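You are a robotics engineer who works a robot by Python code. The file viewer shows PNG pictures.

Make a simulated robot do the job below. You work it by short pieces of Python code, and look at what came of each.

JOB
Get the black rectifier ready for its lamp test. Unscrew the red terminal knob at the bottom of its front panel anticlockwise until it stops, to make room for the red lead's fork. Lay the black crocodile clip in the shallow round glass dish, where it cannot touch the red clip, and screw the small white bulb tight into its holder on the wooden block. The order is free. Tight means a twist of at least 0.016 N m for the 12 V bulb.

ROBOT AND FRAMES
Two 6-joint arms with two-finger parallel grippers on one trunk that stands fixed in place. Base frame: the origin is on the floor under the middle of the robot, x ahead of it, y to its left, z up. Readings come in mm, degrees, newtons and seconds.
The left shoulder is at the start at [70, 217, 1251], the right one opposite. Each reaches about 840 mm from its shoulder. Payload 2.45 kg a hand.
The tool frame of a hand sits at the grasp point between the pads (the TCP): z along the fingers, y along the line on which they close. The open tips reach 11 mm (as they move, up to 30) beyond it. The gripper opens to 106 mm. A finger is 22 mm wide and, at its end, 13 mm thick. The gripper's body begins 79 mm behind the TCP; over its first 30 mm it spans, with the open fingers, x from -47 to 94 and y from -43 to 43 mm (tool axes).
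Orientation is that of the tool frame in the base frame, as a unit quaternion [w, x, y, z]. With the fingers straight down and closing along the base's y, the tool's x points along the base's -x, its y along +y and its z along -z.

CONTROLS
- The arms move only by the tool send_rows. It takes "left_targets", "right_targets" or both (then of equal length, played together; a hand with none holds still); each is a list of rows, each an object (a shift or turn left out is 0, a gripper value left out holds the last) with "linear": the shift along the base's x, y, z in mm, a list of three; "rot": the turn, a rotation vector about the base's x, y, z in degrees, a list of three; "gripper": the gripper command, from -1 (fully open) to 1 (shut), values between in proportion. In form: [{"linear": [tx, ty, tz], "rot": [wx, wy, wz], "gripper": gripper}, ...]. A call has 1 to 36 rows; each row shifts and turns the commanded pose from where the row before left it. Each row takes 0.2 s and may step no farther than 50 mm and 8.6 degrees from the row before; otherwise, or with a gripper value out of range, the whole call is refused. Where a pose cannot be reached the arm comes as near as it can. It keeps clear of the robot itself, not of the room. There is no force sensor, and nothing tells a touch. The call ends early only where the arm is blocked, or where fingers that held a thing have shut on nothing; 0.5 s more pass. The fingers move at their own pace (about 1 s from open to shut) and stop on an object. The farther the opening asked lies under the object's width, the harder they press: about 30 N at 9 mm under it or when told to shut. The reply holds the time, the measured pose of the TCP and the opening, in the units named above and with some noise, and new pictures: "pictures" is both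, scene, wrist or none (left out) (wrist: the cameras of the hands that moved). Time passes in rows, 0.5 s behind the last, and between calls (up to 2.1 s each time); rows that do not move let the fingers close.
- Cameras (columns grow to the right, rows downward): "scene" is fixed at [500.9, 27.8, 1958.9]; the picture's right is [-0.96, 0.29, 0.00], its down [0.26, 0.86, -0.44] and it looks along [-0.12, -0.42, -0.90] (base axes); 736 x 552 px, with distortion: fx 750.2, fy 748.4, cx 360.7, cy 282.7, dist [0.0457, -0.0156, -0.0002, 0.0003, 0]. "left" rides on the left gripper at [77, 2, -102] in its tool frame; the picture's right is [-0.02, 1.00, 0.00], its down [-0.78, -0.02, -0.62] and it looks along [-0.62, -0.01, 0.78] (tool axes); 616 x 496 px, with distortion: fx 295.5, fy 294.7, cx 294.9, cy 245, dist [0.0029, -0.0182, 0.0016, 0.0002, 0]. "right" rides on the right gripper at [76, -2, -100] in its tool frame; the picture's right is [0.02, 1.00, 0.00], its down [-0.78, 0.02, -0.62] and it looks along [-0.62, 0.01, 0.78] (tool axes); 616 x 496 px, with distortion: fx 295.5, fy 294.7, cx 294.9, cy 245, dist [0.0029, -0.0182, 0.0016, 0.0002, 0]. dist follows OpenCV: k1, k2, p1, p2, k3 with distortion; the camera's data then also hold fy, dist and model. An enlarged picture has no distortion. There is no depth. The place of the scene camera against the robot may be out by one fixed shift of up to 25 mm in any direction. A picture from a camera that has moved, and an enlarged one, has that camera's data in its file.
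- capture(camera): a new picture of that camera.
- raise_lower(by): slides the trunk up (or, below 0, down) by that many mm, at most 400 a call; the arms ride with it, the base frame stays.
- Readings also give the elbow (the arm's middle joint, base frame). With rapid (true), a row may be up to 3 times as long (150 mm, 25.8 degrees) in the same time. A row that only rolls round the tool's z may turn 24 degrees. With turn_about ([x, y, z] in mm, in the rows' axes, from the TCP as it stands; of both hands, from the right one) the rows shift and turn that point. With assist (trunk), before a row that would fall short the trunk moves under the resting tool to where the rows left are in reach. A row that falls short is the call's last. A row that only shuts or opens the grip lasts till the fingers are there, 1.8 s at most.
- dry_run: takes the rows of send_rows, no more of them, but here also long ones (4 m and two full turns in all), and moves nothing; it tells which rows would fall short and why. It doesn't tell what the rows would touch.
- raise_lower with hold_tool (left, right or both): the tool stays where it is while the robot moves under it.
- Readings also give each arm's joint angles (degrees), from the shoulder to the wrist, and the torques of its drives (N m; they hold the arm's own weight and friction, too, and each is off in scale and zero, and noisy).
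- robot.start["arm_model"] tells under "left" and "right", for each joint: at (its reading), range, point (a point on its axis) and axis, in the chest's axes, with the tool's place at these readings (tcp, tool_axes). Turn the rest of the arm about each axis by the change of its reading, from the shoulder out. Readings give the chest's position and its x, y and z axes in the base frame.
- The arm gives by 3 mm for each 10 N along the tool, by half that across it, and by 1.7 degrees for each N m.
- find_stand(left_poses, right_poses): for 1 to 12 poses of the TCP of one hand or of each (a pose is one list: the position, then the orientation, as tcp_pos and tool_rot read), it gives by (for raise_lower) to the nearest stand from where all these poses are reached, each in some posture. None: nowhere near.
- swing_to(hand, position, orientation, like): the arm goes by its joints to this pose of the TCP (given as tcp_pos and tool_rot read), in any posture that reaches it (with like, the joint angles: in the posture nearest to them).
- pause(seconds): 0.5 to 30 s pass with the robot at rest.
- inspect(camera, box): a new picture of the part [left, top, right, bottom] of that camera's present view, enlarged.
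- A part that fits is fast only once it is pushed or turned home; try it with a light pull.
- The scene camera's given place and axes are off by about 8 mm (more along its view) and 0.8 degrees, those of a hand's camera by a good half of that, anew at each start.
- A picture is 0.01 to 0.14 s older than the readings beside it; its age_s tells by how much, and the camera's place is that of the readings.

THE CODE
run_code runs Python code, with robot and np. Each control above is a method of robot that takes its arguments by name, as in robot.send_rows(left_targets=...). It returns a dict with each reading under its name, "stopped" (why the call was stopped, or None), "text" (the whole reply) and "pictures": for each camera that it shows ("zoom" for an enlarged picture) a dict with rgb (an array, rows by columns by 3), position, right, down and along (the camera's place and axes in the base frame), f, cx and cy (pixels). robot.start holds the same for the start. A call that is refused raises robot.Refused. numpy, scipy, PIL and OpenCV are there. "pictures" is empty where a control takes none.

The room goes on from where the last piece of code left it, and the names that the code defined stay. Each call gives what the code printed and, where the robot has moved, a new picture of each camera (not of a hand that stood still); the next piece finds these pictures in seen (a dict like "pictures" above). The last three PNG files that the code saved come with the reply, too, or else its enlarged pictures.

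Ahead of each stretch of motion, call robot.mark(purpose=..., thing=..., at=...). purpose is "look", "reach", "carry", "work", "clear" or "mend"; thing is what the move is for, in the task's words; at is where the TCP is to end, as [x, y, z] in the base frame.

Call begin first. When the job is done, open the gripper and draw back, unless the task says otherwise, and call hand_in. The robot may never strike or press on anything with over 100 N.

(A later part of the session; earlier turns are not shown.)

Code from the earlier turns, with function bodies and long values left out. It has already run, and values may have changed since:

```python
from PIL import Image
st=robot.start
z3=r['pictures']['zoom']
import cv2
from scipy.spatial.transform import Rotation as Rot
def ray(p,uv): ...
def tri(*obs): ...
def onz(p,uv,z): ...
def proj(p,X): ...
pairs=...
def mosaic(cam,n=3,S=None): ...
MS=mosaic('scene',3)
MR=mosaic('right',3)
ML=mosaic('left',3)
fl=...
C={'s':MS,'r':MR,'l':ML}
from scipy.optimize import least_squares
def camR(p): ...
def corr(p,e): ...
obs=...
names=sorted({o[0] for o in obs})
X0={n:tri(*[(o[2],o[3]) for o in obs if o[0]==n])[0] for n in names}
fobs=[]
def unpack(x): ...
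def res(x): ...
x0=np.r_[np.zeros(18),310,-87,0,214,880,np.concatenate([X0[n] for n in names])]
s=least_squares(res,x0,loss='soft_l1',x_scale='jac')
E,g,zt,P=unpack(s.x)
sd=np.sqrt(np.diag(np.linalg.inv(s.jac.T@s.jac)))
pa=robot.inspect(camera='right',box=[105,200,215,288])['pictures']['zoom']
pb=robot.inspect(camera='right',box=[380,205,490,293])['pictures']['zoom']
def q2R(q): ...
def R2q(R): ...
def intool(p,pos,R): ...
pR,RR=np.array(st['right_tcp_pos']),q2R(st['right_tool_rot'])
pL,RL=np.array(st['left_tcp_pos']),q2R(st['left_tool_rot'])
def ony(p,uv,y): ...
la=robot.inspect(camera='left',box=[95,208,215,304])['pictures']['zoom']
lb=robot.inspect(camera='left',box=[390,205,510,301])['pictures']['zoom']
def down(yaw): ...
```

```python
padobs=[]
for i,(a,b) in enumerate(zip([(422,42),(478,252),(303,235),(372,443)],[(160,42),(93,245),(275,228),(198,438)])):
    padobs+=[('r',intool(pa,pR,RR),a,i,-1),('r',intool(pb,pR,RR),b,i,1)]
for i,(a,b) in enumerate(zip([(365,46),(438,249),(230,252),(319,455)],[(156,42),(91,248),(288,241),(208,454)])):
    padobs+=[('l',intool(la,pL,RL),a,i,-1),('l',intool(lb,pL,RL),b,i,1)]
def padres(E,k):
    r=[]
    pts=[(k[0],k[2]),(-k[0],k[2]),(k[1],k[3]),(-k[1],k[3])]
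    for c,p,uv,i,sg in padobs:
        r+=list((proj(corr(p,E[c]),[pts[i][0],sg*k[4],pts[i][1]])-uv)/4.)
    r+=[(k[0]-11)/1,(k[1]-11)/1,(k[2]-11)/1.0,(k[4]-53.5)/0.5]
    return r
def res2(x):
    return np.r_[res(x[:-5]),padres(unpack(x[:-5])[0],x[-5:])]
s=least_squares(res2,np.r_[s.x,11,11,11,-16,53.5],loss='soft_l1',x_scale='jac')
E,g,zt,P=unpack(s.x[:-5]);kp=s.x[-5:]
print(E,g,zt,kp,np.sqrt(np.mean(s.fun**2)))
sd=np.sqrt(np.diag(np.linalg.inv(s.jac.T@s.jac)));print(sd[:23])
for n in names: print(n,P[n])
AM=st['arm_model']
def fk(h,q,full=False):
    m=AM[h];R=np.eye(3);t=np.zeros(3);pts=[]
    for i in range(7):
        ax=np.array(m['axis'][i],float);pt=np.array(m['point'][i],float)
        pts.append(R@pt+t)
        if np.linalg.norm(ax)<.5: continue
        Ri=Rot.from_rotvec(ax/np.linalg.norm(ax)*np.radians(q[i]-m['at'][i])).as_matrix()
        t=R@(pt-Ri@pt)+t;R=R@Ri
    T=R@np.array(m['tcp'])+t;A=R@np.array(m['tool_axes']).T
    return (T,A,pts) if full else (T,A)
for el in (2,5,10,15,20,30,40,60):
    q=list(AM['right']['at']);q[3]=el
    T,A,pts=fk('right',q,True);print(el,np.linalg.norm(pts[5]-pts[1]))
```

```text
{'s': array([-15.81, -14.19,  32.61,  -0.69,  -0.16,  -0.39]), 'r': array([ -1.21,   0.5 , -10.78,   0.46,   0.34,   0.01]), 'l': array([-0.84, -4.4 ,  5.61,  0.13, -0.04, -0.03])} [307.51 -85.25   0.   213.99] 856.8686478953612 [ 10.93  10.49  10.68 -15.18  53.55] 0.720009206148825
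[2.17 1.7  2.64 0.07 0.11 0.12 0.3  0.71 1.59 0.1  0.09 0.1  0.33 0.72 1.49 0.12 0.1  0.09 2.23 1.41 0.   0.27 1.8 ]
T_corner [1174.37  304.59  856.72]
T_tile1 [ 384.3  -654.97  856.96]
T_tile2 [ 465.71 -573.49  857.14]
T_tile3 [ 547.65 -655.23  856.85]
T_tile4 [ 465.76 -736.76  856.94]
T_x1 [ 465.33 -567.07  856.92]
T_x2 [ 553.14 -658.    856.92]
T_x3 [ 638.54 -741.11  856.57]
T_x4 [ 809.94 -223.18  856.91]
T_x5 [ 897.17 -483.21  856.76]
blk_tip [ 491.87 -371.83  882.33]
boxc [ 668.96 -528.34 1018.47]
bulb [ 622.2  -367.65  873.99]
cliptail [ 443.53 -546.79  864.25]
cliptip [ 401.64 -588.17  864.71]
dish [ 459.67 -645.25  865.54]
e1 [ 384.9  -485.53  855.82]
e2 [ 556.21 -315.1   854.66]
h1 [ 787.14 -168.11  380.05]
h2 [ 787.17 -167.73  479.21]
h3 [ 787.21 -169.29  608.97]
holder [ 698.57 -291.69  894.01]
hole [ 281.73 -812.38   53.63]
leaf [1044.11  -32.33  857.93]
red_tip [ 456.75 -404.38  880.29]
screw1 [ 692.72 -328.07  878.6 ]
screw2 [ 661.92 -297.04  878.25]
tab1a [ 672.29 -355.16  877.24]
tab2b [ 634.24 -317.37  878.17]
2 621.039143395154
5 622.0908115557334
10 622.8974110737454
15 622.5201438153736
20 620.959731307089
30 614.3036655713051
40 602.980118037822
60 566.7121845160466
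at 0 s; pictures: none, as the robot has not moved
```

```python
sh=np.array([69.8,-217.3]);H=P['holder'].copy();u=(H[:2]-sh);D=np.linalg.norm(u);u/=D;print(D,u)
for d in (630,625,620,615,610,605,600,590):
    pos=list(sh+u*d)+[925]
    print(d,robot.find_stand(right_poses=[pos+R2q(down(0))])['text'])
def lean(th,u=u):
    # fingers point outward along u by th degrees
    ax=np.array([u[1],-u[0],0.]);return Rot.from_rotvec(ax*np.radians(th)).as_matrix()
print(lean(10)@down(0))
for th in (2,3,4,5,6,8,10):
    print('lean',th,robot.find_stand(right_poses=[list(H[:2])+[925]+R2q(lean(th)@down(0))])['text'])
r=robot.capture(camera='right');print(r['text'],r.keys())
```

```text
633.1537334348384 [ 0.99 -0.12]
630 by: None
625 by: None
620 by: None
615 by: None
610 by: None
605 by: None
600 by: None
590 by: -100.0
[[-0.99  0.    0.17]
 [-0.    1.   -0.02]
 [-0.17 -0.02 -0.98]]
lean 2 by: None
lean 3 by: None
lean 4 by: None
lean 5 by: None
lean 6 by: None
lean 8 by: None
lean 10 by: None
taken dict_keys(['stopped', 'text', 'taken', 'pictures'])
at 0 s; pictures: scene
```

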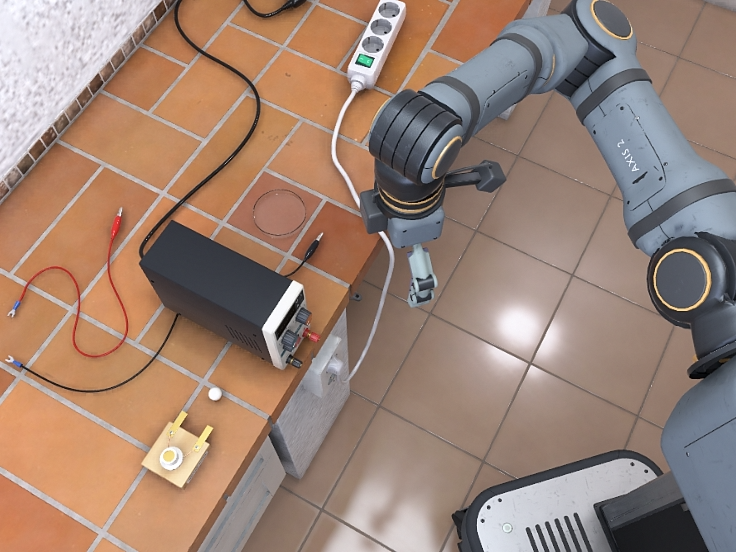

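```python
def rowto(p0,R0,p1,R1):
    return {'linear':[float(v) for v in np.array(p1)-p0],'rot':[float(v) for v in Rot.from_matrix(R1@R0.T).as_rotvec(degrees=True)]}
for d in (630,622,620,615,610,605,600,595,590):
    pos=list(sh+u*d)+[1034]
    r=robot.dry_run(right_targets=[rowto(pR,RR,pos,down(0))]);print(d,r['text'])
print(r)
```

```text
630 right hand would fall short: row 1 (row 1: joint 2 at its end (1 is at the shoulder); short by 265.0 mm and 0.0 degrees; no clear posture reaches the last pose from here; it does with the tool turned by [0.0, -15.0, 0.0] degrees about the base axes; with assist the robot looks for a place from which the rows are in reach)
622 right hand would fall short: row 1 (row 1: joint 2 at its end (1 is at the shoulder); short by 258.0 mm and 0.0 degrees; another posture of the arm reaches the last pose; with assist the robot looks for a place from which the rows are in reach)
620 right hand would fall short: row 1 (row 1: joint 2 at its end (1 is at the shoulder); short by 257.0 mm and 0.0 degrees; another posture of the arm reaches the last pose; with assist the robot looks for a place from which the rows are in reach)
615 right hand would fall short: row 1 (row 1: joint 2 at its end (1 is at the shoulder); short by 252.0 mm and 0.0 degrees; another posture of the arm reaches the last pose; with assist the robot looks for a place from which the rows are in reach)
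610 right hand would fall short: row 1 (row 1: joint 2 at its end (1 is at the shoulder); short by 248.0 mm and 0.0 degrees; another posture of the arm reaches the last pose; with assist the robot looks for a place from which the rows are in reach)
605 right hand would fall short: row 1 (row 1: joint 2 at its end (1 is at the shoulder); short by 244.0 mm and 0.0 degrees; another posture of the arm reaches the last pose; with assist the robot looks for a place from which the rows are in reach)
600 right hand would fall short: row 1 (row 1: joint 2 at its end (1 is at the shoulder); short by 239.0 mm and 0.0 degrees; another posture of the arm reaches the last pose; with assist the robot looks for a place from which the rows are in reach)
595 right hand would fall short: row 1 (row 1: joint 2 at its end (1 is at the shoulder); short by 233.0 mm and 0.0 degrees; another posture of the arm reaches the last pose; with assist the robot looks for a place from which the rows are in reach)
590 right hand would fall short: row 1 (row 1: joint 2 at its end (1 is at the shoulder); short by 231.0 mm and 0.0 degrees; another posture of the arm reaches the last pose; with assist the robot looks for a place from which the rows are in reach)
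{'stopped': None, 'text': 'right hand would fall short: row 1 (row 1: joint 2 at its end (1 is at the shoulder); short by 231.0 mm and 0.0 degrees; another posture of the arm reaches the last pose; with assist the robot looks for a place from which the rows are in reach)', 'right hand would fall short': 'row 1 (row 1: joint 2 at its end (1 is at the shoulder); short by 231.0 mm and 0.0 degrees; another posture of the arm reaches the last pose; with assist the robot looks for a place from which the rows are in reach)', 'pictures': {}}
at 0 s; pictures: scene
```

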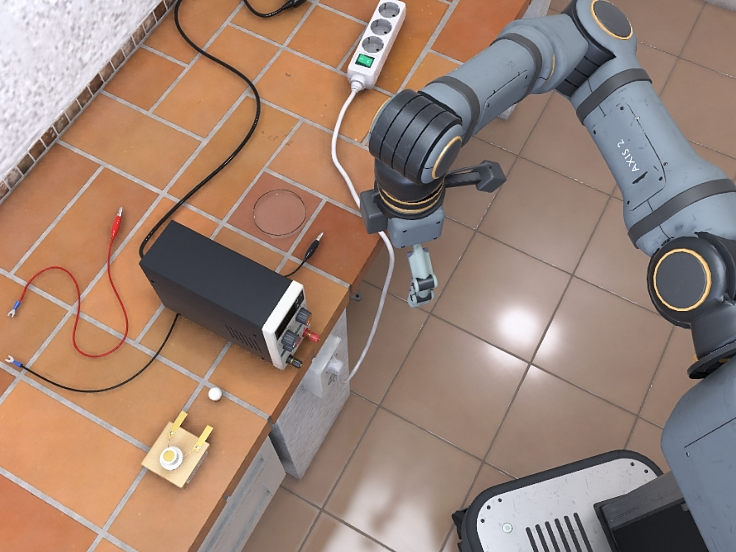

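```python
CH=np.array(st['chest position'],float);CA=np.array(st['chest axes'],float).T
idx=[0,1,3,4,5,6]
def rodr(ax,a):
    K=np.array([[0,-ax[2],ax[1]],[ax[2],0,-ax[0]],[-ax[1],ax[0],0]]);return np.eye(3)+np.sin(a)*K+(1-np.cos(a))*K@K
MM={h:(np.array([np.array(a)/max(np.linalg.norm(a),1e-9) for a in AM[h]['axis']]),np.array(AM[h]['point'],float),np.array(AM[h]['at'],float),np.array(AM[h]['tcp'],float),np.array(AM[h]['tool_axes'],float).T,np.array(AM[h]['range'],float)) for h in AM}
def fkb(h,q,cz=None):
    ax,pt,at,tcp,TA,rg=MM[h];R=CA.copy();t=CH.copy()
    if cz is not None:t[2]=cz
    ps=[];as_=[]
    for i in idx:
        ps.append(R@pt[i]+t);as_.append(R@ax[i])
        Ri=rodr(ax[i],np.radians(q[i]-at[i]));t=R@(pt[i]-Ri@pt[i])+t;R=R@Ri
    return R@tcp+t,R@TA,np.array(ps),np.array(as_)
def ik(h,pos,R,q0,cz=None,n=60):
    q=np.array(q0,float)
    for it in range(n):
        T,A,ps,as_=fkb(h,q,cz)
        e=np.r_[(np.array(pos)-T)/300,Rot.from_matrix(R@A.T).as_rotvec()]
        if np.linalg.norm(e)<1e-4:break
        J=np.r_[np.cross(as_,T-ps).T/300,as_.T]
        dq=J.T@np.linalg.solve(J@J.T+(1e-5+0.01*e@e)*np.eye(6),e)
        dq*=min(1,0.4/np.abs(dq).max());q[idx]+=np.degrees(dq)
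    return q,np.linalg.norm(e)*300
def allik(h,pos,R,cz=None,N=30):
    rg=MM[h][5];rng=np.random.default_rng(0);out=[]
    for i in range(N):
        q,e=ik(h,pos,R,rng.uniform(rg[:,0],rg[:,1]),cz)
        q=(q+180)%360-180
        if e<0.2 and np.all(q>=rg[:,0]) and np.all(q<=rg[:,1]) and not any(np.abs(q-o).max()<1 for o in out): out.append(q)
    return out
np.set_printoptions(precision=1)
def toolR(z,x):
    z=np.array(z,float);z/=np.linalg.norm(z);x=np.array(x,float);x-=z*(x@z);x/=np.linalg.norm(x);return np.array([x,np.cross(z,x),z]).T
kd=np.array([0.68,-0.733,0])
for cz in (1250,1150,1100):
    print('cz',cz)
    for yaw in (45,-135): print(' clip',yaw,allik('right',[428,-561,880],down(yaw),cz))
    print(' dish',allik('right',[460,-640,885],down(60),cz))
    print(' bulb',allik('right',[622,-368,890],down(0),cz))
    print(' holder610',allik('right',list(sh+u*610)+[925],down(0),cz))
    for h in('right','left'): print(' knob',h,allik(h,[457,-404,880]-kd*10,toolR(kd,[0,0,1]),cz))
```

```text
cz 1250
 clip 45 [array([  6.4,  60.8,   0. ,  77.9,  60.1, -90.4, -55.5]), array([-52.8, 119.3,   0. ,  77.9, -49.2,  44.2, 119.8]), array([-52.8, 119.2,   0. ,  77.9, 130.8, -44.2, -60.2])]
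 clip -135 [array([  6.4,  60.8,   0. ,  77.9,  60.1, -90.4, 124.5]), array([-52.8, 119.3,   0. ,  77.9, -49.2,  44.2, -60.2]), array([-52.8, 119.2,   0. ,  77.9, 130.8, -44.2, 119.8])]
 dish [array([ 33.9,  51.1,   0. ,  46. ,  40.3, -92.2, -92.8])]
 bulb [array([ 49.4,  16.4,   0. ,  48.3,  10.7, -98.7, -10.9])]
 holder610 [array([ 67.9,   6.8,   0. ,  22.9,   2.6, -90.9,  -6.3])]
 knob right [array([-21.3,   4.5,   0. , 101.7, -94.3, -48.8, -77.1]), array([-21.3,   4.5,   0. , 101.6,  85.6,  48.8, 102.9])]
 knob left []
cz 1150
 clip 45 [array([  7.7,  73.6,   0. ,  84.4,  72.9, -96.1, -50.4]), array([-24.7, 106.4,   0. ,  84.4, 108.7, -67. , -50.8])]
 clip -135 [array([  7.8,  73.6,   0. ,  84.4,  72.9, -96.1, 129.6]), array([-24.7, 106.4,   0. ,  84.4, 108.8, -67. , 129.2])]
 dish [array([  38.1,   56.6,    0. ,   55.1,   42.9, -105. ,  -89.6]), array([-52.2, 123.4,   0. ,  55.1, 144.9, -62.9, -92.4])]
 bulb [array([  54.8,   17.6,    0. ,   56.7,   10.8, -112.4,  -10.3])]
 holder610 [array([  71.2,    7.1,    0. ,   34.3,    2.4, -105.6,   -6.1])]
 knob right [array([-23.4,   7.4,   0. , 121. , 102.8,  51.4,  80.6]), array([-23.4,   7.5,   0. , 121. , -77.2, -51.4, -99.4])]
 knob left []
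cz 1100
 clip 45 [array([  12.7,   76.5,    0. ,   85.3,   75.6, -101.6,  -49.6]), array([-13.8, 103.5,   0. ,  85.3, 104.5, -77.3, -49.7])]
 clip -135 [array([  12.8,   76.5,    0. ,   85.3,   75.5, -101.6,  130.3]), array([-13.9, 103.5,   0. ,  85.3, 104.6, -77.3, 130.3])]
 dish [array([  44.2,   57.4,    0. ,   56.1,   40.4, -111.3,  -90.3]), array([-43.7, 122.6,   0. ,  56.1, 139.4, -69.1, -90.2])]
 bulb []
 holder610 [array([  76.6,    7.1,    0. ,   33. ,    1.7, -109.7,   -6.3])]
 knob right [array([ -22.2,   10. ,    0. ,  129. ,  -68.8,  -55.3, -109.9])]
 knob left []
at 0 s; pictures: none, as the robot has not moved
```

```python
def ortho(p,x0,x1,y0,y1,z,s=3,grid=50):
    xs=np.arange(x0,x1,1/s);ys=np.arange(y1,y0,-1/s)
    X,Y=np.meshgrid(xs,ys);d=np.stack([X,Y,np.full_like(X,z)],-1)-p['position']
    zz=d@p['along'];U=(d@p['right'])/zz*p['f']+p['cx'];V=(d@p['down'])/zz*p['f']+p['cy']
    im=cv2.remap(p['rgb'],U.astype(np.float32),V.astype(np.float32),cv2.INTER_CUBIC)
    if grid:
        for x in range(int(np.ceil(x0/grid)*grid),int(x1),grid):
            cv2.line(im,(int((x-x0)*s),0),(int((x-x0)*s),im.shape[0]),(0,255,255),1);cv2.putText(im,str(x),(int((x-x0)*s)+2,14),0,.5,(0,0,255),1)
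        for y in range(int(np.ceil(y0/grid)*grid),int(y1),grid):
            cv2.line(im,(0,int((y1-y)*s)),(im.shape[1],int((y1-y)*s)),(0,255,255),1);cv2.putText(im,str(y),(2,int((y1-y)*s)-2),0,.5,(0,0,255),1)
    return im
a=ortho(corr(MS,E['s']),300,950,-750,-200,859,2);b=ortho(corr(MR,E['r']),300,950,-750,-200,859,2)
Image.fromarray(a).save('a.png');Image.fromarray(b).save('b.png')
def T2(a,ua,b,ub): return tri((corr(a,E['s']),ua),(corr(b,E['r']),ub))
print('top front corners',T2(MS,(806,762),MR,(604,642)),T2(MS,(722,895),MR,(760,718)))
print('top back',onz(corr(MS,E['s']),(466,594),1018.5),P['boxc'], onz(corr(MS,E['s']),(709,884),1018.5),onz(corr(MS,E['s']),(790,757),1018.5))
for uv in [(199,200),(441,190),(325,89),(315,297)]: print(onz(corr(z3,E['s']),uv,866))
zc=robot.inspect(camera='scene',box=[285,225,345,270])['pictures']['zoom'];Image.fromarray(zc['rgb']).save('c.png')
```

```text
top front corners (array([ 468.7, -439.6, 1024.1]), [np.float64(2.548926862374778), np.float64(2.548926862374693)]) (array([ 523.4, -380.3, 1013.4]), [np.float64(3.53960464676943), np.float64(3.5396046467692237)])
top back [ 614.1 -582.7 1018.5] [ 669.  -528.3 1018.5] [ 529.4 -389.1 1018.5] [ 475.  -444.5 1018.5]
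[ 502.1 -654.1  866. ]
[ 417.6 -633.8  866. ]
[ 447.6 -687.   866. ]
[ 471.5 -603.8  866. ]
at 0 s; pictures: a.png, b.png, c.png
```

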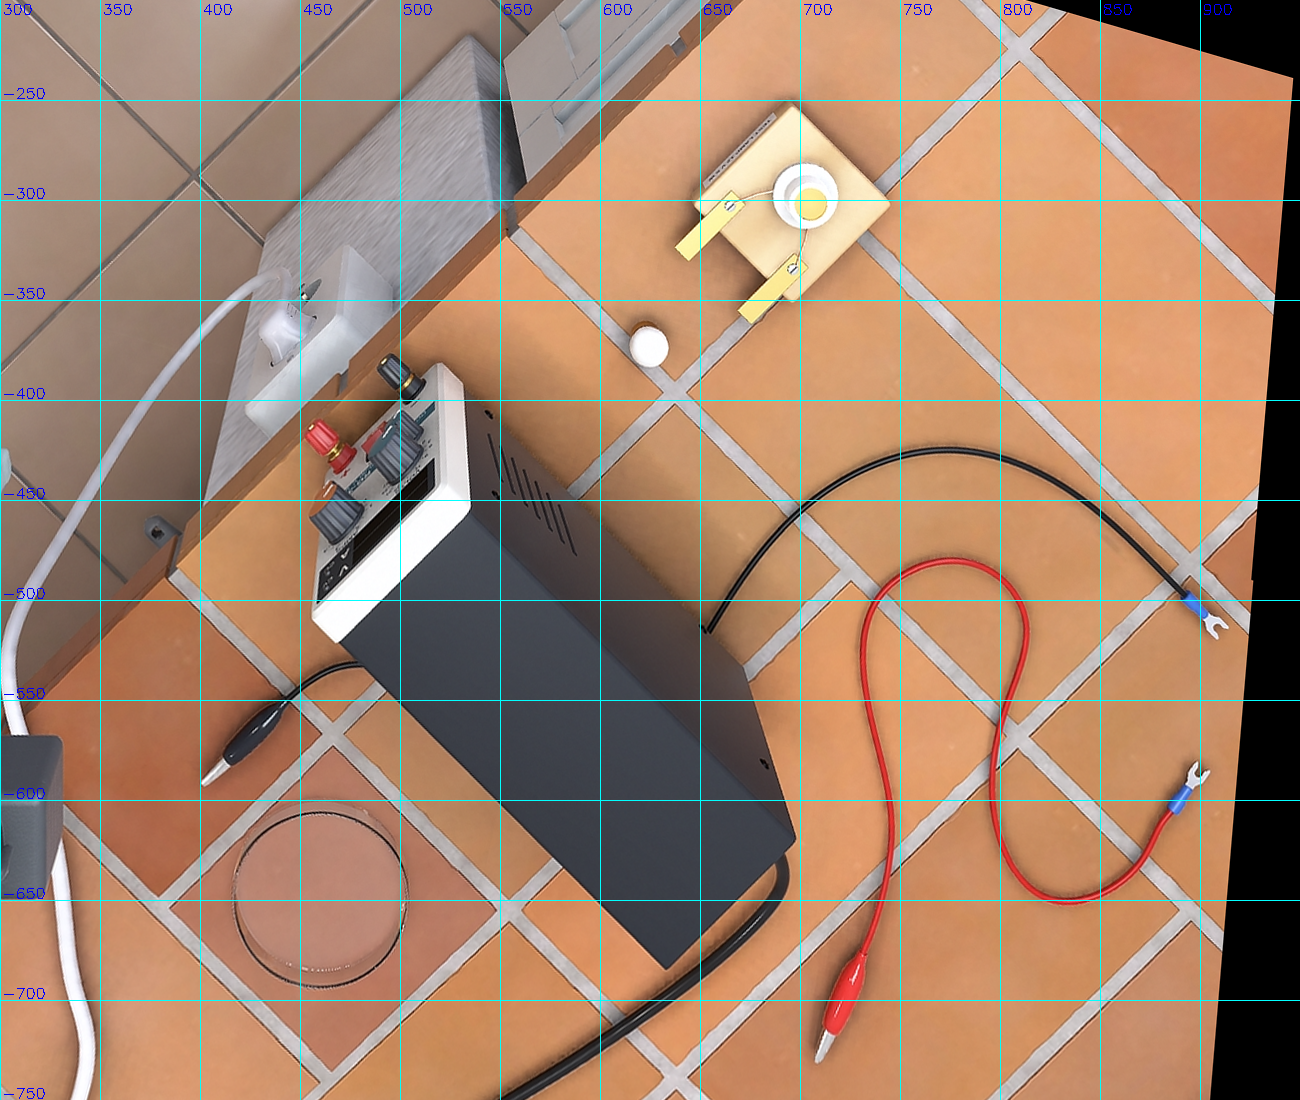

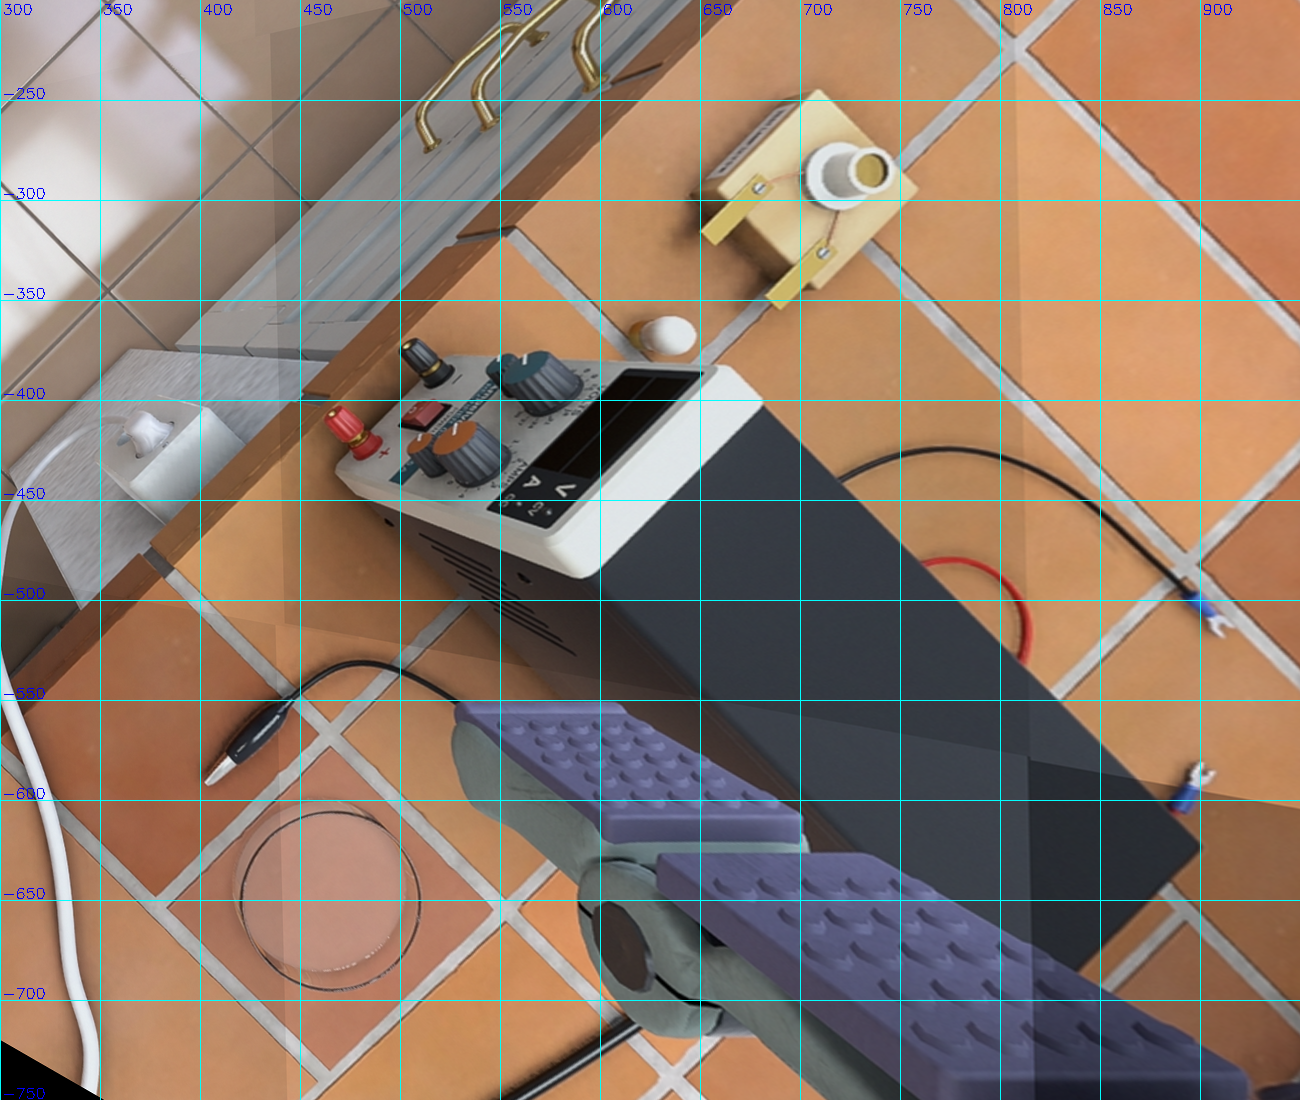

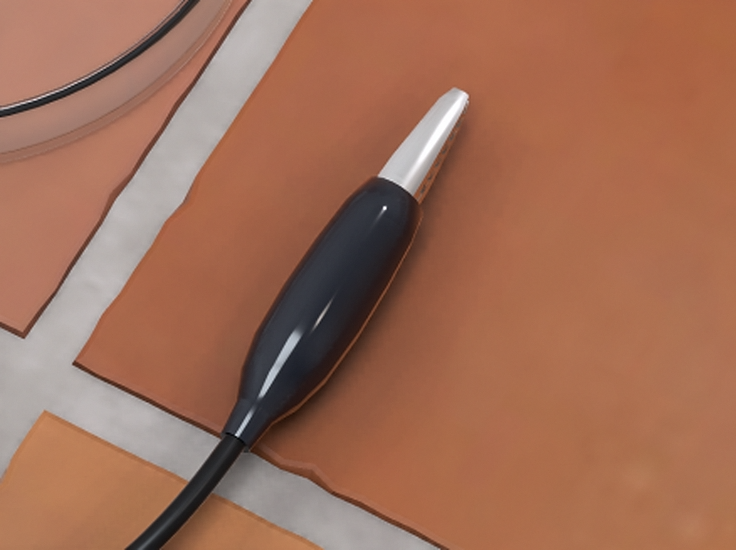

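```python
q0=np.array(st['right_joint angles'])
tgt=[428,-562,990];q1,e=ik('right',tgt,down(45),[7.7,73.6,0,84.4,72.9,-96.1,-50.4]);print(q1,e)
for t in np.linspace(0,1,6):
    T,A,_,_=fkb('right',q0+(q1-q0)*t);print(T,A[:,2].round(2).tolist())
robot.mark(purpose='reach',thing='black crocodile clip',at=[428,-562,888])
r=robot.swing_to(hand='right',position=tgt,orientation=[float(v) for v in R2q(down(45))],like=[float(v) for v in q1]);print(r['text'])
last=r
M1=mosaic('right',3);M1['tcp']=(np.array(r['right_tcp_pos']),q2R(r['right_tool_rot']));Image.fromarray(M1['rgb']).save('a.png')
```

```text
[  8.4  74.4   0.   84.5  73.7 -96.9 -50.3] 0.0004423769354254815
[ 348.2 -365.6 1186.1] [0.0, -0.0, -1.0]
[ 386.1 -395.6 1165.3] [0.04, 0.04, -1.0]
[ 415.7 -432.1 1134.7] [0.06, 0.06, -1.0]
[ 434.2 -473.6 1094.4] [0.07, 0.06, -1.0]
[ 439.1 -517.7 1045.5] [0.05, 0.04, -1.0]
[ 428. -562.  990.] [-0.0, 0.0, -1.0]
clock: 3.2
left_tcp_pos: [402.1, 336.4, 1138.4]
left_tool_rot: [-0.001, 0.0, 1.0, 0.001]
left_finger_gap: 106.1
left_joint angles: [-1.9, 133.9, 0.0, 118.9, 129.4, -68.7, 22.0]
left_joint torques: [8.47, 7.37, 0.18, -5.55, 0.09, -0.07, 0.04]
left_elbow: [103.0, 432.6, 1456.6]
right_tcp_pos: [429.1, -562.0, 990.2]
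right_tool_rot: [-0.001, -0.385, 0.923, 0.0]
right_finger_gap: 105.8
right_joint angles: [7.3, 75.7, 0.0, 85.1, 75.1, -96.1, -50.0]
right_joint torques: [11.02, 16.33, 0.31, 3.96, 0.04, -0.01, 0.07]
right_elbow: [108.0, -506.2, 1181.5]
trunk travel left (down, up): [-724.0, 216.0]
chest position: [2.5, -1.5, 1250.8]
chest axes: [[1.0, 0.0, -0.0021], [0.0, 1.0, 0.0007], [0.0021, -0.0007, 1.0]]
at 3 s; pictures: scene, right, a.png
```

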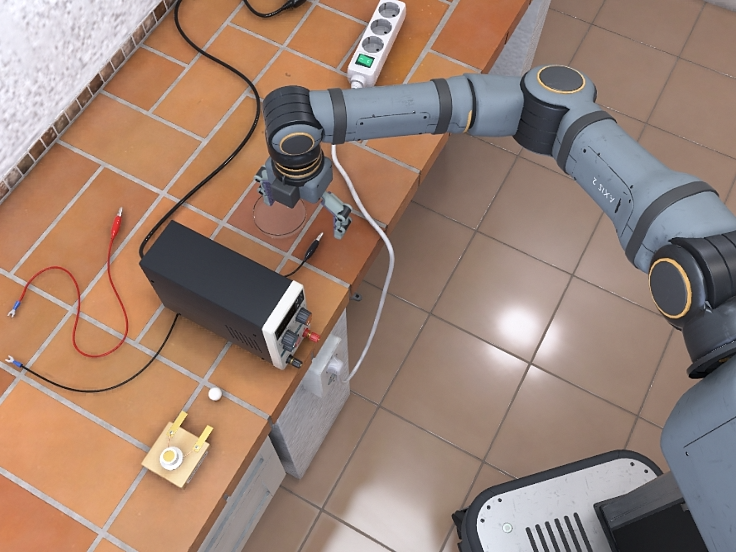

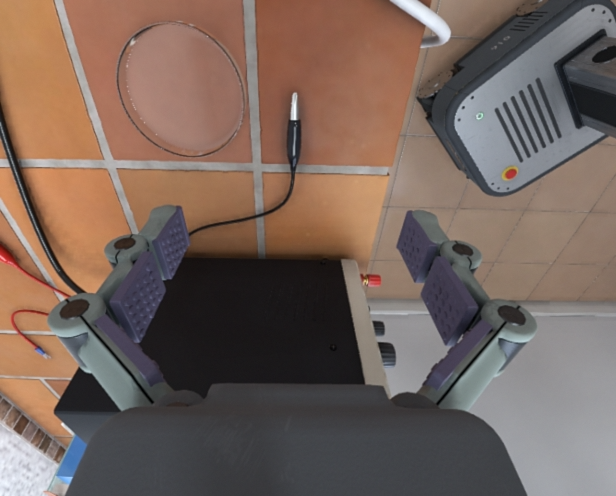

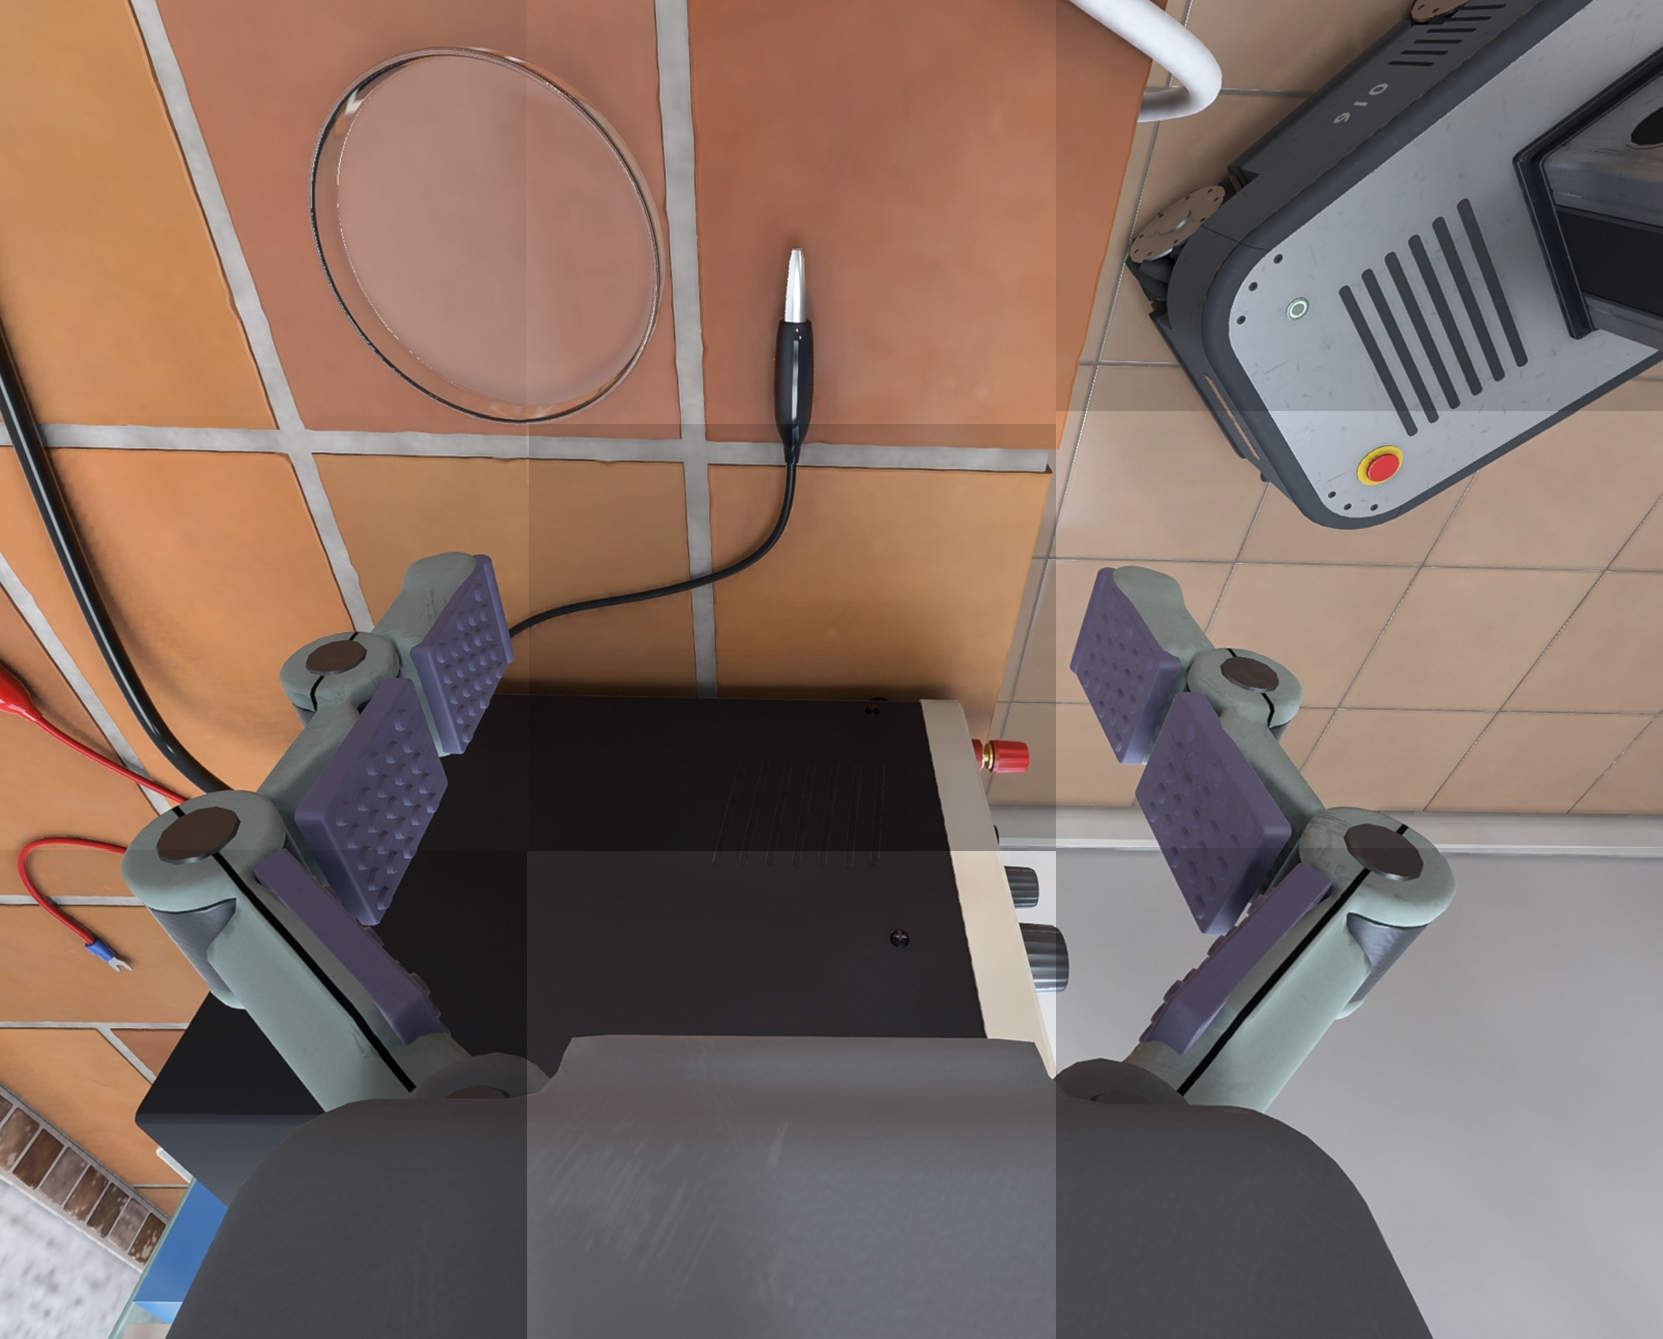

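```python
new=[('T_tile2',(681,437)),('T_tile3',(302,430)),('T_x1',(695,451)),('T_x2',(295,441)),('cliptip',(797,250)),('cliptail',(793,461)),('red_tip',(1027,756))]
for n,uv in new: print(n,uv,proj(corr(M1,E['r']),P[n]))
obs+=[(n,'r',M1,uv) for n,uv in new]
obs+=[('btn','r',M1,(1297,308)),('btn','s',MS,(1367,1422)),('sidescrew','r',M1,(900,938)),('sidescrew','r',MR,(597,603)),('redfork','r',M1,(117,963)),('redfork','s',MS,(42,843))]
C['1']=M1
for uv in [(1100,363),(1044,558),(1241,561),(1424,566),(1609,570),(1501,711),(1341,708)]:
    X=onz(corr(M1,E['r']),uv,0);a=(X[0]-g[0])/g[3];b=(X[1]-g[1])/g[3];print(round(a,2),round(b,2));fobs.append(('1',uv,round(a),round(b)))
def BA():
    global E,g,zt,P,kp,names
    names=sorted({o[0] for o in obs})
    for n in names:
        if n not in P: P[n]=tri(*[(corr(o[2],E[o[1]]),o[3]) for o in obs if o[0]==n])[0]
    pics={}
    for n,c,p,uv in obs: pics[id(p)]=(p,c)
    def rs(x):
        E,g,zt,P=unpack(x[:-5]);r=[]
        cp={i:corr(p,E[c]) for i,(p,c) in pics.items()}
        for n,c,p,uv in obs:
            d=np.linalg.norm(P[n]-p['position'])
            r+=list((proj(cp[id(p)],P[n])-uv)/p['f']/(0.0006 if c=='s' else np.hypot(0.0013,0.4/d)))
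        R2=np.array([[np.cos(g[2]),-np.sin(g[2])],[np.sin(g[2]),np.cos(g[2])]])
        cc={c:corr(C[c],E.get(c,E['r'])) for c in C}
        for c,uv,a,b in fobs:
            r+=list((proj(cc[c],np.r_[g[:2]+R2@np.array([a,b])*g[3],0])-uv)/1.5)
        for n in names:
            if n.startswith('T_'): r.append((P[n][2]-zt)/0.7)
        r+=list(E['s'][:3]/20)+list(E['s'][3:]/0.6)
        for c in 'rl': r+=list(E[c][:3]/[3,3,8])+list(E[c][3:]/0.35)
        return np.r_[r,padres(E,x[-5:])]
    x0=np.r_[E['s'],E['r'],E['l'],g,zt,np.concatenate([P[n] for n in names]),kp]
    s=least_squares(rs,x0,loss='soft_l1',x_scale='jac',max_nfev=15)
    E,g,zt,P=unpack(s.x[:-5]);kp=s.x[-5:]
    sd=np.sqrt(np.diag(np.linalg.inv(s.jac.T@s.jac)))
    with np.printoptions(precision=2): print(E,g,zt,kp,np.sqrt(np.mean(s.fun**2)),sd[:23])
BA()
for n in names: print(n,P[n])
print(onz(corr(M1,E['r']),(776,385),zt+6),onz(corr(M1,E['r']),(813,385),zt+6))
k1=robot.inspect(camera='right',box=[320,240,420,320])['pictures']['zoom']
```

```text
T_tile2 (681, 437) [684.3 439.5]
T_tile3 (302, 430) [311.7 430.3]
T_x1 (695, 451) [700.3 452.6]
T_x2 (295, 441) [294.8 435.9]
cliptip (797, 250) [801.4 252.4]
cliptail (793, 461) [794.  461.2]
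red_tip (1027, 756) [1025.4  756.3]
-0.01 -0.0
1.02 0.97
-0.03 2.01
-1.01 3.0
-2.01 4.01
-1.01 5.0
-0.02 4.01
{'s': array([-15.15, -12.94,  32.66,  -0.62,  -0.24,  -0.36]), 'r': array([ -0.92,   0.26, -10.25,   0.39,   0.24,  -0.04]), 'l': array([-0.61, -4.62,  6.29,  0.07, -0.14, -0.08])} [309.1  -87.55  -0.   213.92] 856.686619251859 [ 10.89  10.44  10.75 -14.96  53.36] 0.6795414690542717 [1.97 1.82 2.77 0.08 0.09 0.1  0.28 0.67 1.48 0.06 0.06 0.08 0.3  0.69 1.4  0.09 0.09 0.08 1.4  1.17 0.   0.31 1.39]
T_corner [1175.4  303.6  856.5]
T_tile1 [ 385.  -655.8  856.7]
T_tile2 [ 466.3 -574.5  856.8]
T_tile3 [ 549.3 -656.8  856.8]
T_tile4 [ 466.5 -737.8  856.7]
T_x1 [ 466.3 -568.2  856.6]
T_x2 [ 554.4 -657.2  857.1]
T_x3 [ 639.6 -742.3  856.4]
T_x4 [ 810.8 -223.8  856.7]
T_x5 [ 898.3 -484.   856.6]
blk_tip [ 492.6 -372.4  881.9]
boxc [ 669.7 -528.8 1018.4]
btn [ 149.3 -118.   246.9]
bulb [ 623.1 -368.3  873.6]
cliptail [ 444.  -547.2  864.5]
cliptip [ 402.5 -589.2  864. ]
dish [ 460.4 -646.2  865.2]
e1 [ 385.7 -486.3  855.3]
e2 [ 557.1 -315.8  854.2]
h1 [ 788.2 -169.9  380.4]
h2 [ 788.1 -169.3  479.6]
h3 [ 788.  -170.7  609.3]
holder [ 699.4 -292.3  893.6]
hole [ 283.2 -815.    52.5]
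leaf [1044.8  -33.4  858.3]
red_tip [ 457.  -404.7  880.5]
redfork [ 896.5 -588.1  861.6]
screw1 [ 693.6 -328.7  878.2]
screw2 [ 662.8 -297.7  877.8]
sidescrew [ 487.6 -458.1  969.6]
tab1a [ 673.2 -355.8  876.9]
tab2b [ 635.1 -318.   877.8]
[ 431.8 -567.1  862.7] [ 423.9 -559.7  862.7]
at 3 s; pictures: 089_zoom.png
```

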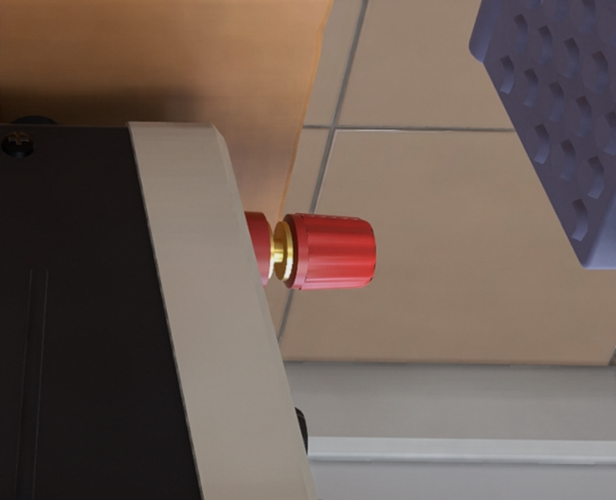

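```python
cmd={'p':np.array(tgt,float),'R':down(45)}
def G(w): return float(np.clip(1-2*w/106,-1,1))
def seg(p0,R0,p1,R1,step=30,rstep=8,n=None):
    rv=Rot.from_matrix(R1@R0.T).as_rotvec(degrees=True);d=np.array(p1,float)-p0
    n=n or max(1,int(np.ceil(max(np.linalg.norm(d)/step,np.linalg.norm(rv)/rstep)-1e-6)))
    return [(p0+d*i/n,Rot.from_rotvec(rv*i/n,degrees=True).as_matrix()@R0) for i in range(1,n+1)]
class Path:
    def __init__(s): s.p=cmd['p'].copy();s.R=cmd['R'].copy();s.rows=[];s.poses=[]
    def add(s,p,R,w=None):
        row=rowto(s.p,s.R,p,R)
        if w is not None: row['gripper']=G(w)
        s.rows.append(row);s.p,s.R=np.array(p,float),R;s.poses.append((s.p,s.R));return s
    def to(s,p=None,R=None,w=None,**k):
        for a,b in seg(s.p,s.R,s.p if p is None else p,s.R if R is None else R,**k): s.add(a,b,w)
        return s
    def grip(s,w): s.rows.append({'gripper':G(w)});s.poses.append((s.p,s.R));return s
    def wait(s,n=1):
        for i in range(n): s.rows.append({'linear':[0,0,0]});s.poses.append((s.p,s.R))
        return s
    def joints(s,q=None):
        q=np.array(last['right_joint angles']) if q is None else q;out=[]
        for p,R in s.poses:
            q,e=ik('right',p,R,q,last['chest position'][2]);out.append(np.r_[q,e])
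        return np.array(out)
    def dry(s): print(robot.dry_run(right_targets=s.rows)['text']);return s
    def run(s,**k):
        global last
        r=robot.send_rows(right_targets=s.rows,**k);last=r;cmd['p'],cmd['R']=s.p,s.R;show(r);return r
def pose(r=None):
    r=r or last;return np.array(r['right_tcp_pos']),q2R(r['right_tool_rot'])
def show(r):
    p,R=pose(r)
    print('t',r['clock'],'stopped',r['stopped'],'pos',p,'err',p-cmd['p'],Rot.from_matrix(R@cmd['R'].T).as_rotvec(degrees=True),'gap',r['right_finger_gap'],'q',r['right_joint angles'],'tq',r['right_joint torques'],'cz',r['chest position'][2])
def zoom(box,cam='right',name=None):
    z=robot.inspect(camera=cam,box=[int(v) for v in box])['pictures']['zoom'];z['tcp']=pose()
    if name: Image.fromarray(z['rgb']).save(name)
    return z
Path().to([427.6,-563,905],w=28,step=20).run()
c1=zoom([215,150,375,280],name='a.png');c2=zoom([260,190,380,280],'scene',name='b.png')
```

```text
t 4.6 stopped None pos [ 427.8 -563.   905. ] err [0.2 0.  0. ] [ 0.  -0.1  0.3] gap 27.7 q [5.2, 65.3, 0.0, 80.5, 64.9, -90.9, -53.9] tq [11.67, 15.13, 0.36, 4.89, -0.05, -0.01, 0.03] cz 1249.9
at 5 s; pictures: scene, right, a.png, b.png
```

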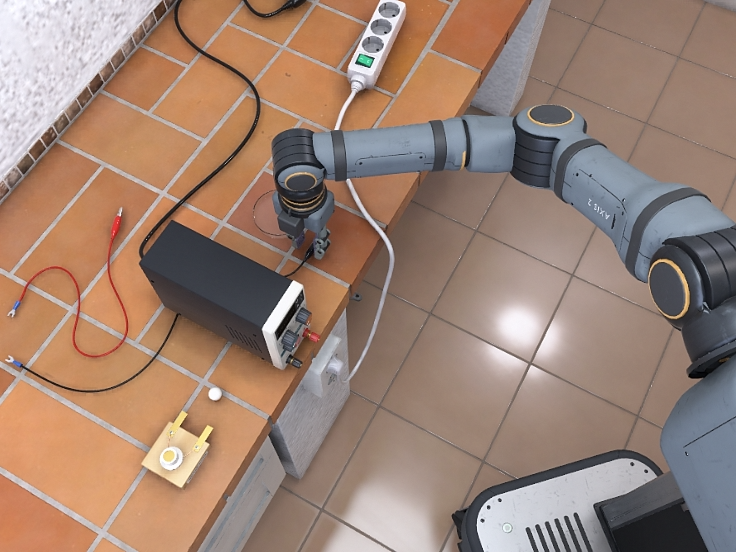

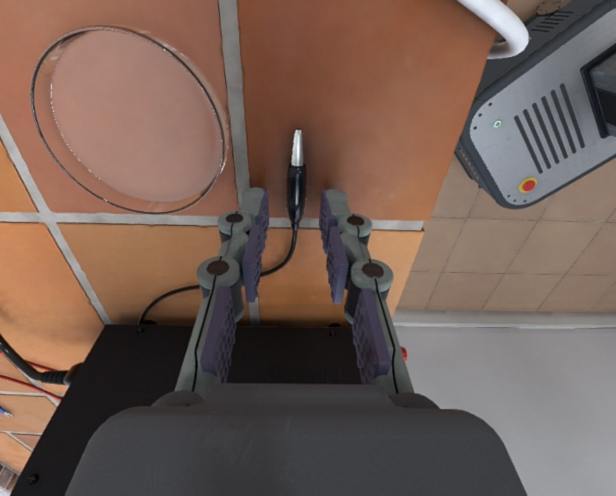

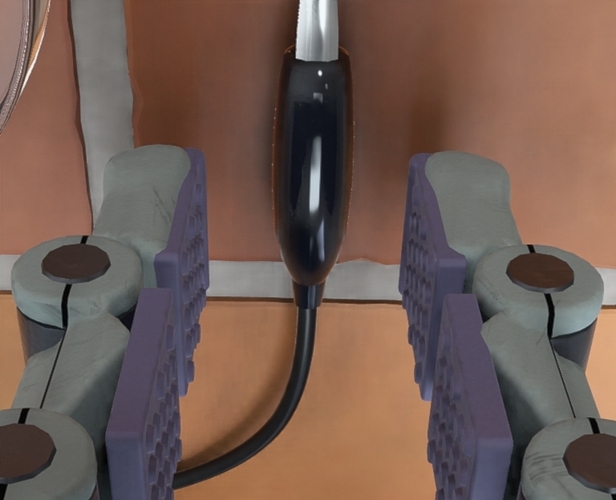

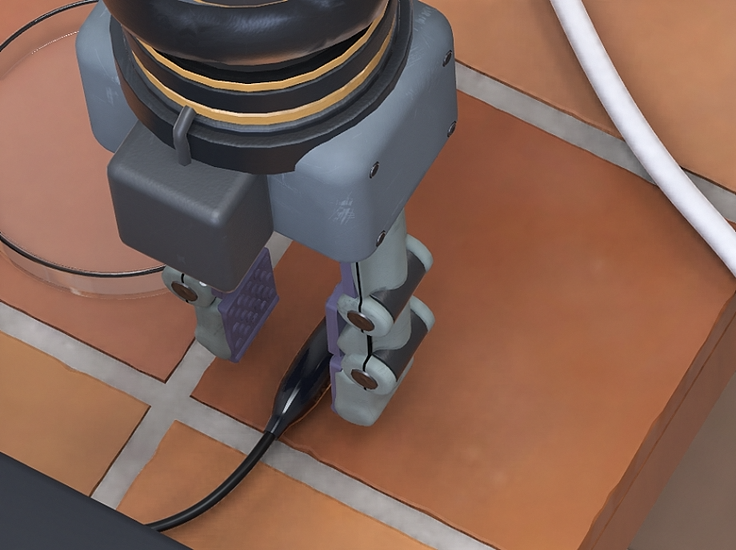

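```python
def onx(p,uv,x):
    o,d=ray(p,uv);return o+d*(x-o[0])/d[0]
def TT(z): return intool(corr(z,E['r']),*z['tcp'])
t=TT(c1)
print(onx(t,(203,151),10.9),onx(t,(411,155),10.9),onx(t,(209,285),-10.9),onx(t,(400,290),-10.9))
S2=seen['right']
for n in ('T_tile3','T_x2','cliptip','cliptail'): print(n,proj(corr(S2,E['r']),P[n]))
c3=zoom([10,180,90,245],name='a.png');c4=zoom([260,110,340,175],name='b.png')
for n in ('T_tile3','T_x2'): print(n,proj(corr(c3,E['r']),P[n]))
print(proj(corr(c4,E['r']),P['cliptip']),proj(corr(c1,E['r']),P['cliptail']))
print(onz(corr(c1,E['r']),(275,190),863),onz(corr(c1,E['r']),(351,190),863))
p,R=pose()
for y in (-14,14,27): print(proj(corr(c2,E['s']),p+R@[-11,y,29]),proj(corr(c2,E['s']),p+R@[11,y,29]))
```

```text
[ 10.9 -15.9  28.1] [10.9 11.9 28.2] [-10.9 -15.8  28.5] [-10.9  12.   28.1]
T_tile3 [ 53.1 212.8]
T_x2 [ 49.2 217.4]
cliptip [299.3 131. ]
cliptail [296.1 229.2]
T_tile3 [337.8 254.6]
T_x2 [308.2 288.6]
[302.7 162. ] [312.2 305.1]
[ 434.3 -565.7  863. ] [ 426.  -557.8  863. ]
[245.7 357.9] [288.1 292.8]
[338.6 403.4] [380.6 337.7]
[382.1 424.6] [423.8 358.6]
at 5 s; pictures: a.png, b.png
```

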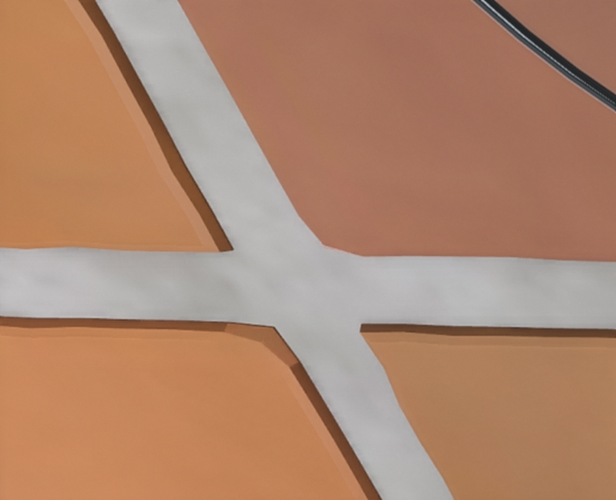

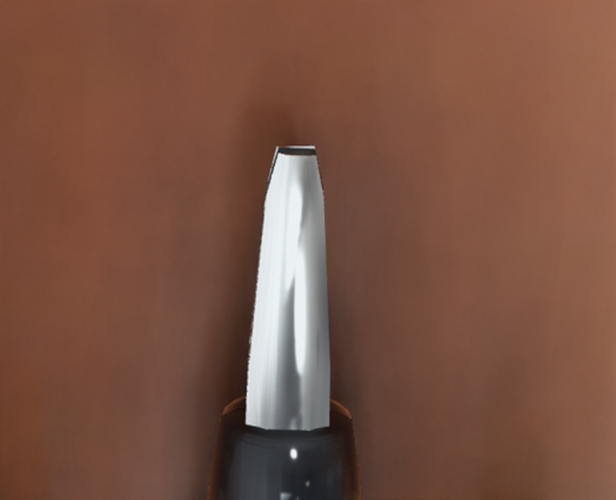

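```python
MR['tcp']=(pR,RR);S2['tcp']=pose()
with np.printoptions(precision=4):
    for nm,z in [('MR',MR),('M1',M1),('c1',c1),('S2',S2),('c3',c3),('c4',c4)]:
        t=intool(z,*z['tcp']);print(nm,z['position'],t['position'],t['right'],t['along'],z['cx'],z['f'])
    print(last['right_tool_rot'])
for a,b in [((199,835),(1383,852)),((335,657),(1249,674))]:
    print(onx(TT(MR),a,12),onx(TT(MR),b,12))
print(onx(TT(c1),(76,262),12),onx(TT(c1),(540,271),12))
```

```text
MR [ 275.2 -366.5 1284.4] [ 75.8     -1.2988 -99.3976] [ 0.0226  0.9998 -0.0011] [-0.6211  0.0149  0.7837] 796.23 797.85
M1 [ 377.  -616.8 1089.5] [ 75.7814  -1.4584 -99.1615] [ 0.0204  0.9998 -0.0012] [-0.6208  0.0136  0.7839] 796.23 797.85
c1 [ 376.3 -618.9 1005.2] [  75.7727   -2.8123 -100.3379] [0.0209 0.9998 0.0014] [-0.6226  0.0119  0.7824] 307.6 1132.8
S2 [ 376.3 -618.9 1005.2] [  75.7727   -2.8123 -100.3379] [0.0209 0.9998 0.0014] [-0.6226  0.0119  0.7824] 294.9 295.5
c3 [ 376.3 -618.9 1005.2] [  75.7727   -2.8123 -100.3379] [0.0209 0.9998 0.0014] [-0.6226  0.0119  0.7824] 2117.8 2159.2
c4 [ 376.3 -618.9 1005.2] [  75.7727   -2.8123 -100.3379] [0.0209 0.9998 0.0014] [-0.6226  0.0119  0.7824] 269.1 2259.1
[0.001, -0.385, 0.923, 0.0]
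[ 12.  -65.3 -50.6] [ 12.   65.2 -50.7]
[ 12.  -64.8 -18.9] [ 12.   64.5 -19.1]
[ 12.  -28.   -1.2] [12.  24.2 -1.2]
at 5 s; pictures: none, as the robot has not moved
```

```python
CT={k:TT(MR)[k] for k in('position','right','down','along')}
def TT(z):
    q=dict(z);q.update(CT);return q
def WW(z,pR=None):
    p,R=pR or z['tcp'];q=dict(z);q['position']=p+R@CT['position']
    for k in('right','down','along'): q[k]=R@CT[k]
    return q
t=TT(c1)
print(onx(t,(203,151),10.9),onx(t,(411,155),10.9),onx(t,(209,285),-10.9),onx(t,(400,290),-10.9))
a,b=onz(t,(275,190),42.5),onz(t,(351,190),42.5);print(a,b)
mid=cmd['p']+cmd['R']@((a+b)/2);print(mid)
Path().to([mid[0],mid[1],888.8],step=10).wait(1).grip(6).run()
c1b=zoom([215,150,375,280],name='a.png');c2=zoom([260,190,380,280],'scene',name='b.png')
```

```text
[ 10.9 -14.   29.7] [10.9 13.9 29.8] [-10.9 -13.8  30. ] [-10.9  14.1  29.7]
[-2.  -4.5 42.5] [-1.7  6.9 42.5]
[ 428.1 -560.9  862.5]
t 6.3 stopped None pos [ 429.7 -560.1  888.7] err [ 1.6  0.8 -0.1] [ 0.  -0.1  0.3] gap 11.4 q [6.0, 62.5, 0.0, 79.0, 62.0, -90.7, -55.0] tq [11.08, 15.79, 0.34, 6.04, 0.03, 0.0, 0.05] cz 1249.9
at 6 s; pictures: scene, right, a.png, b.png
```

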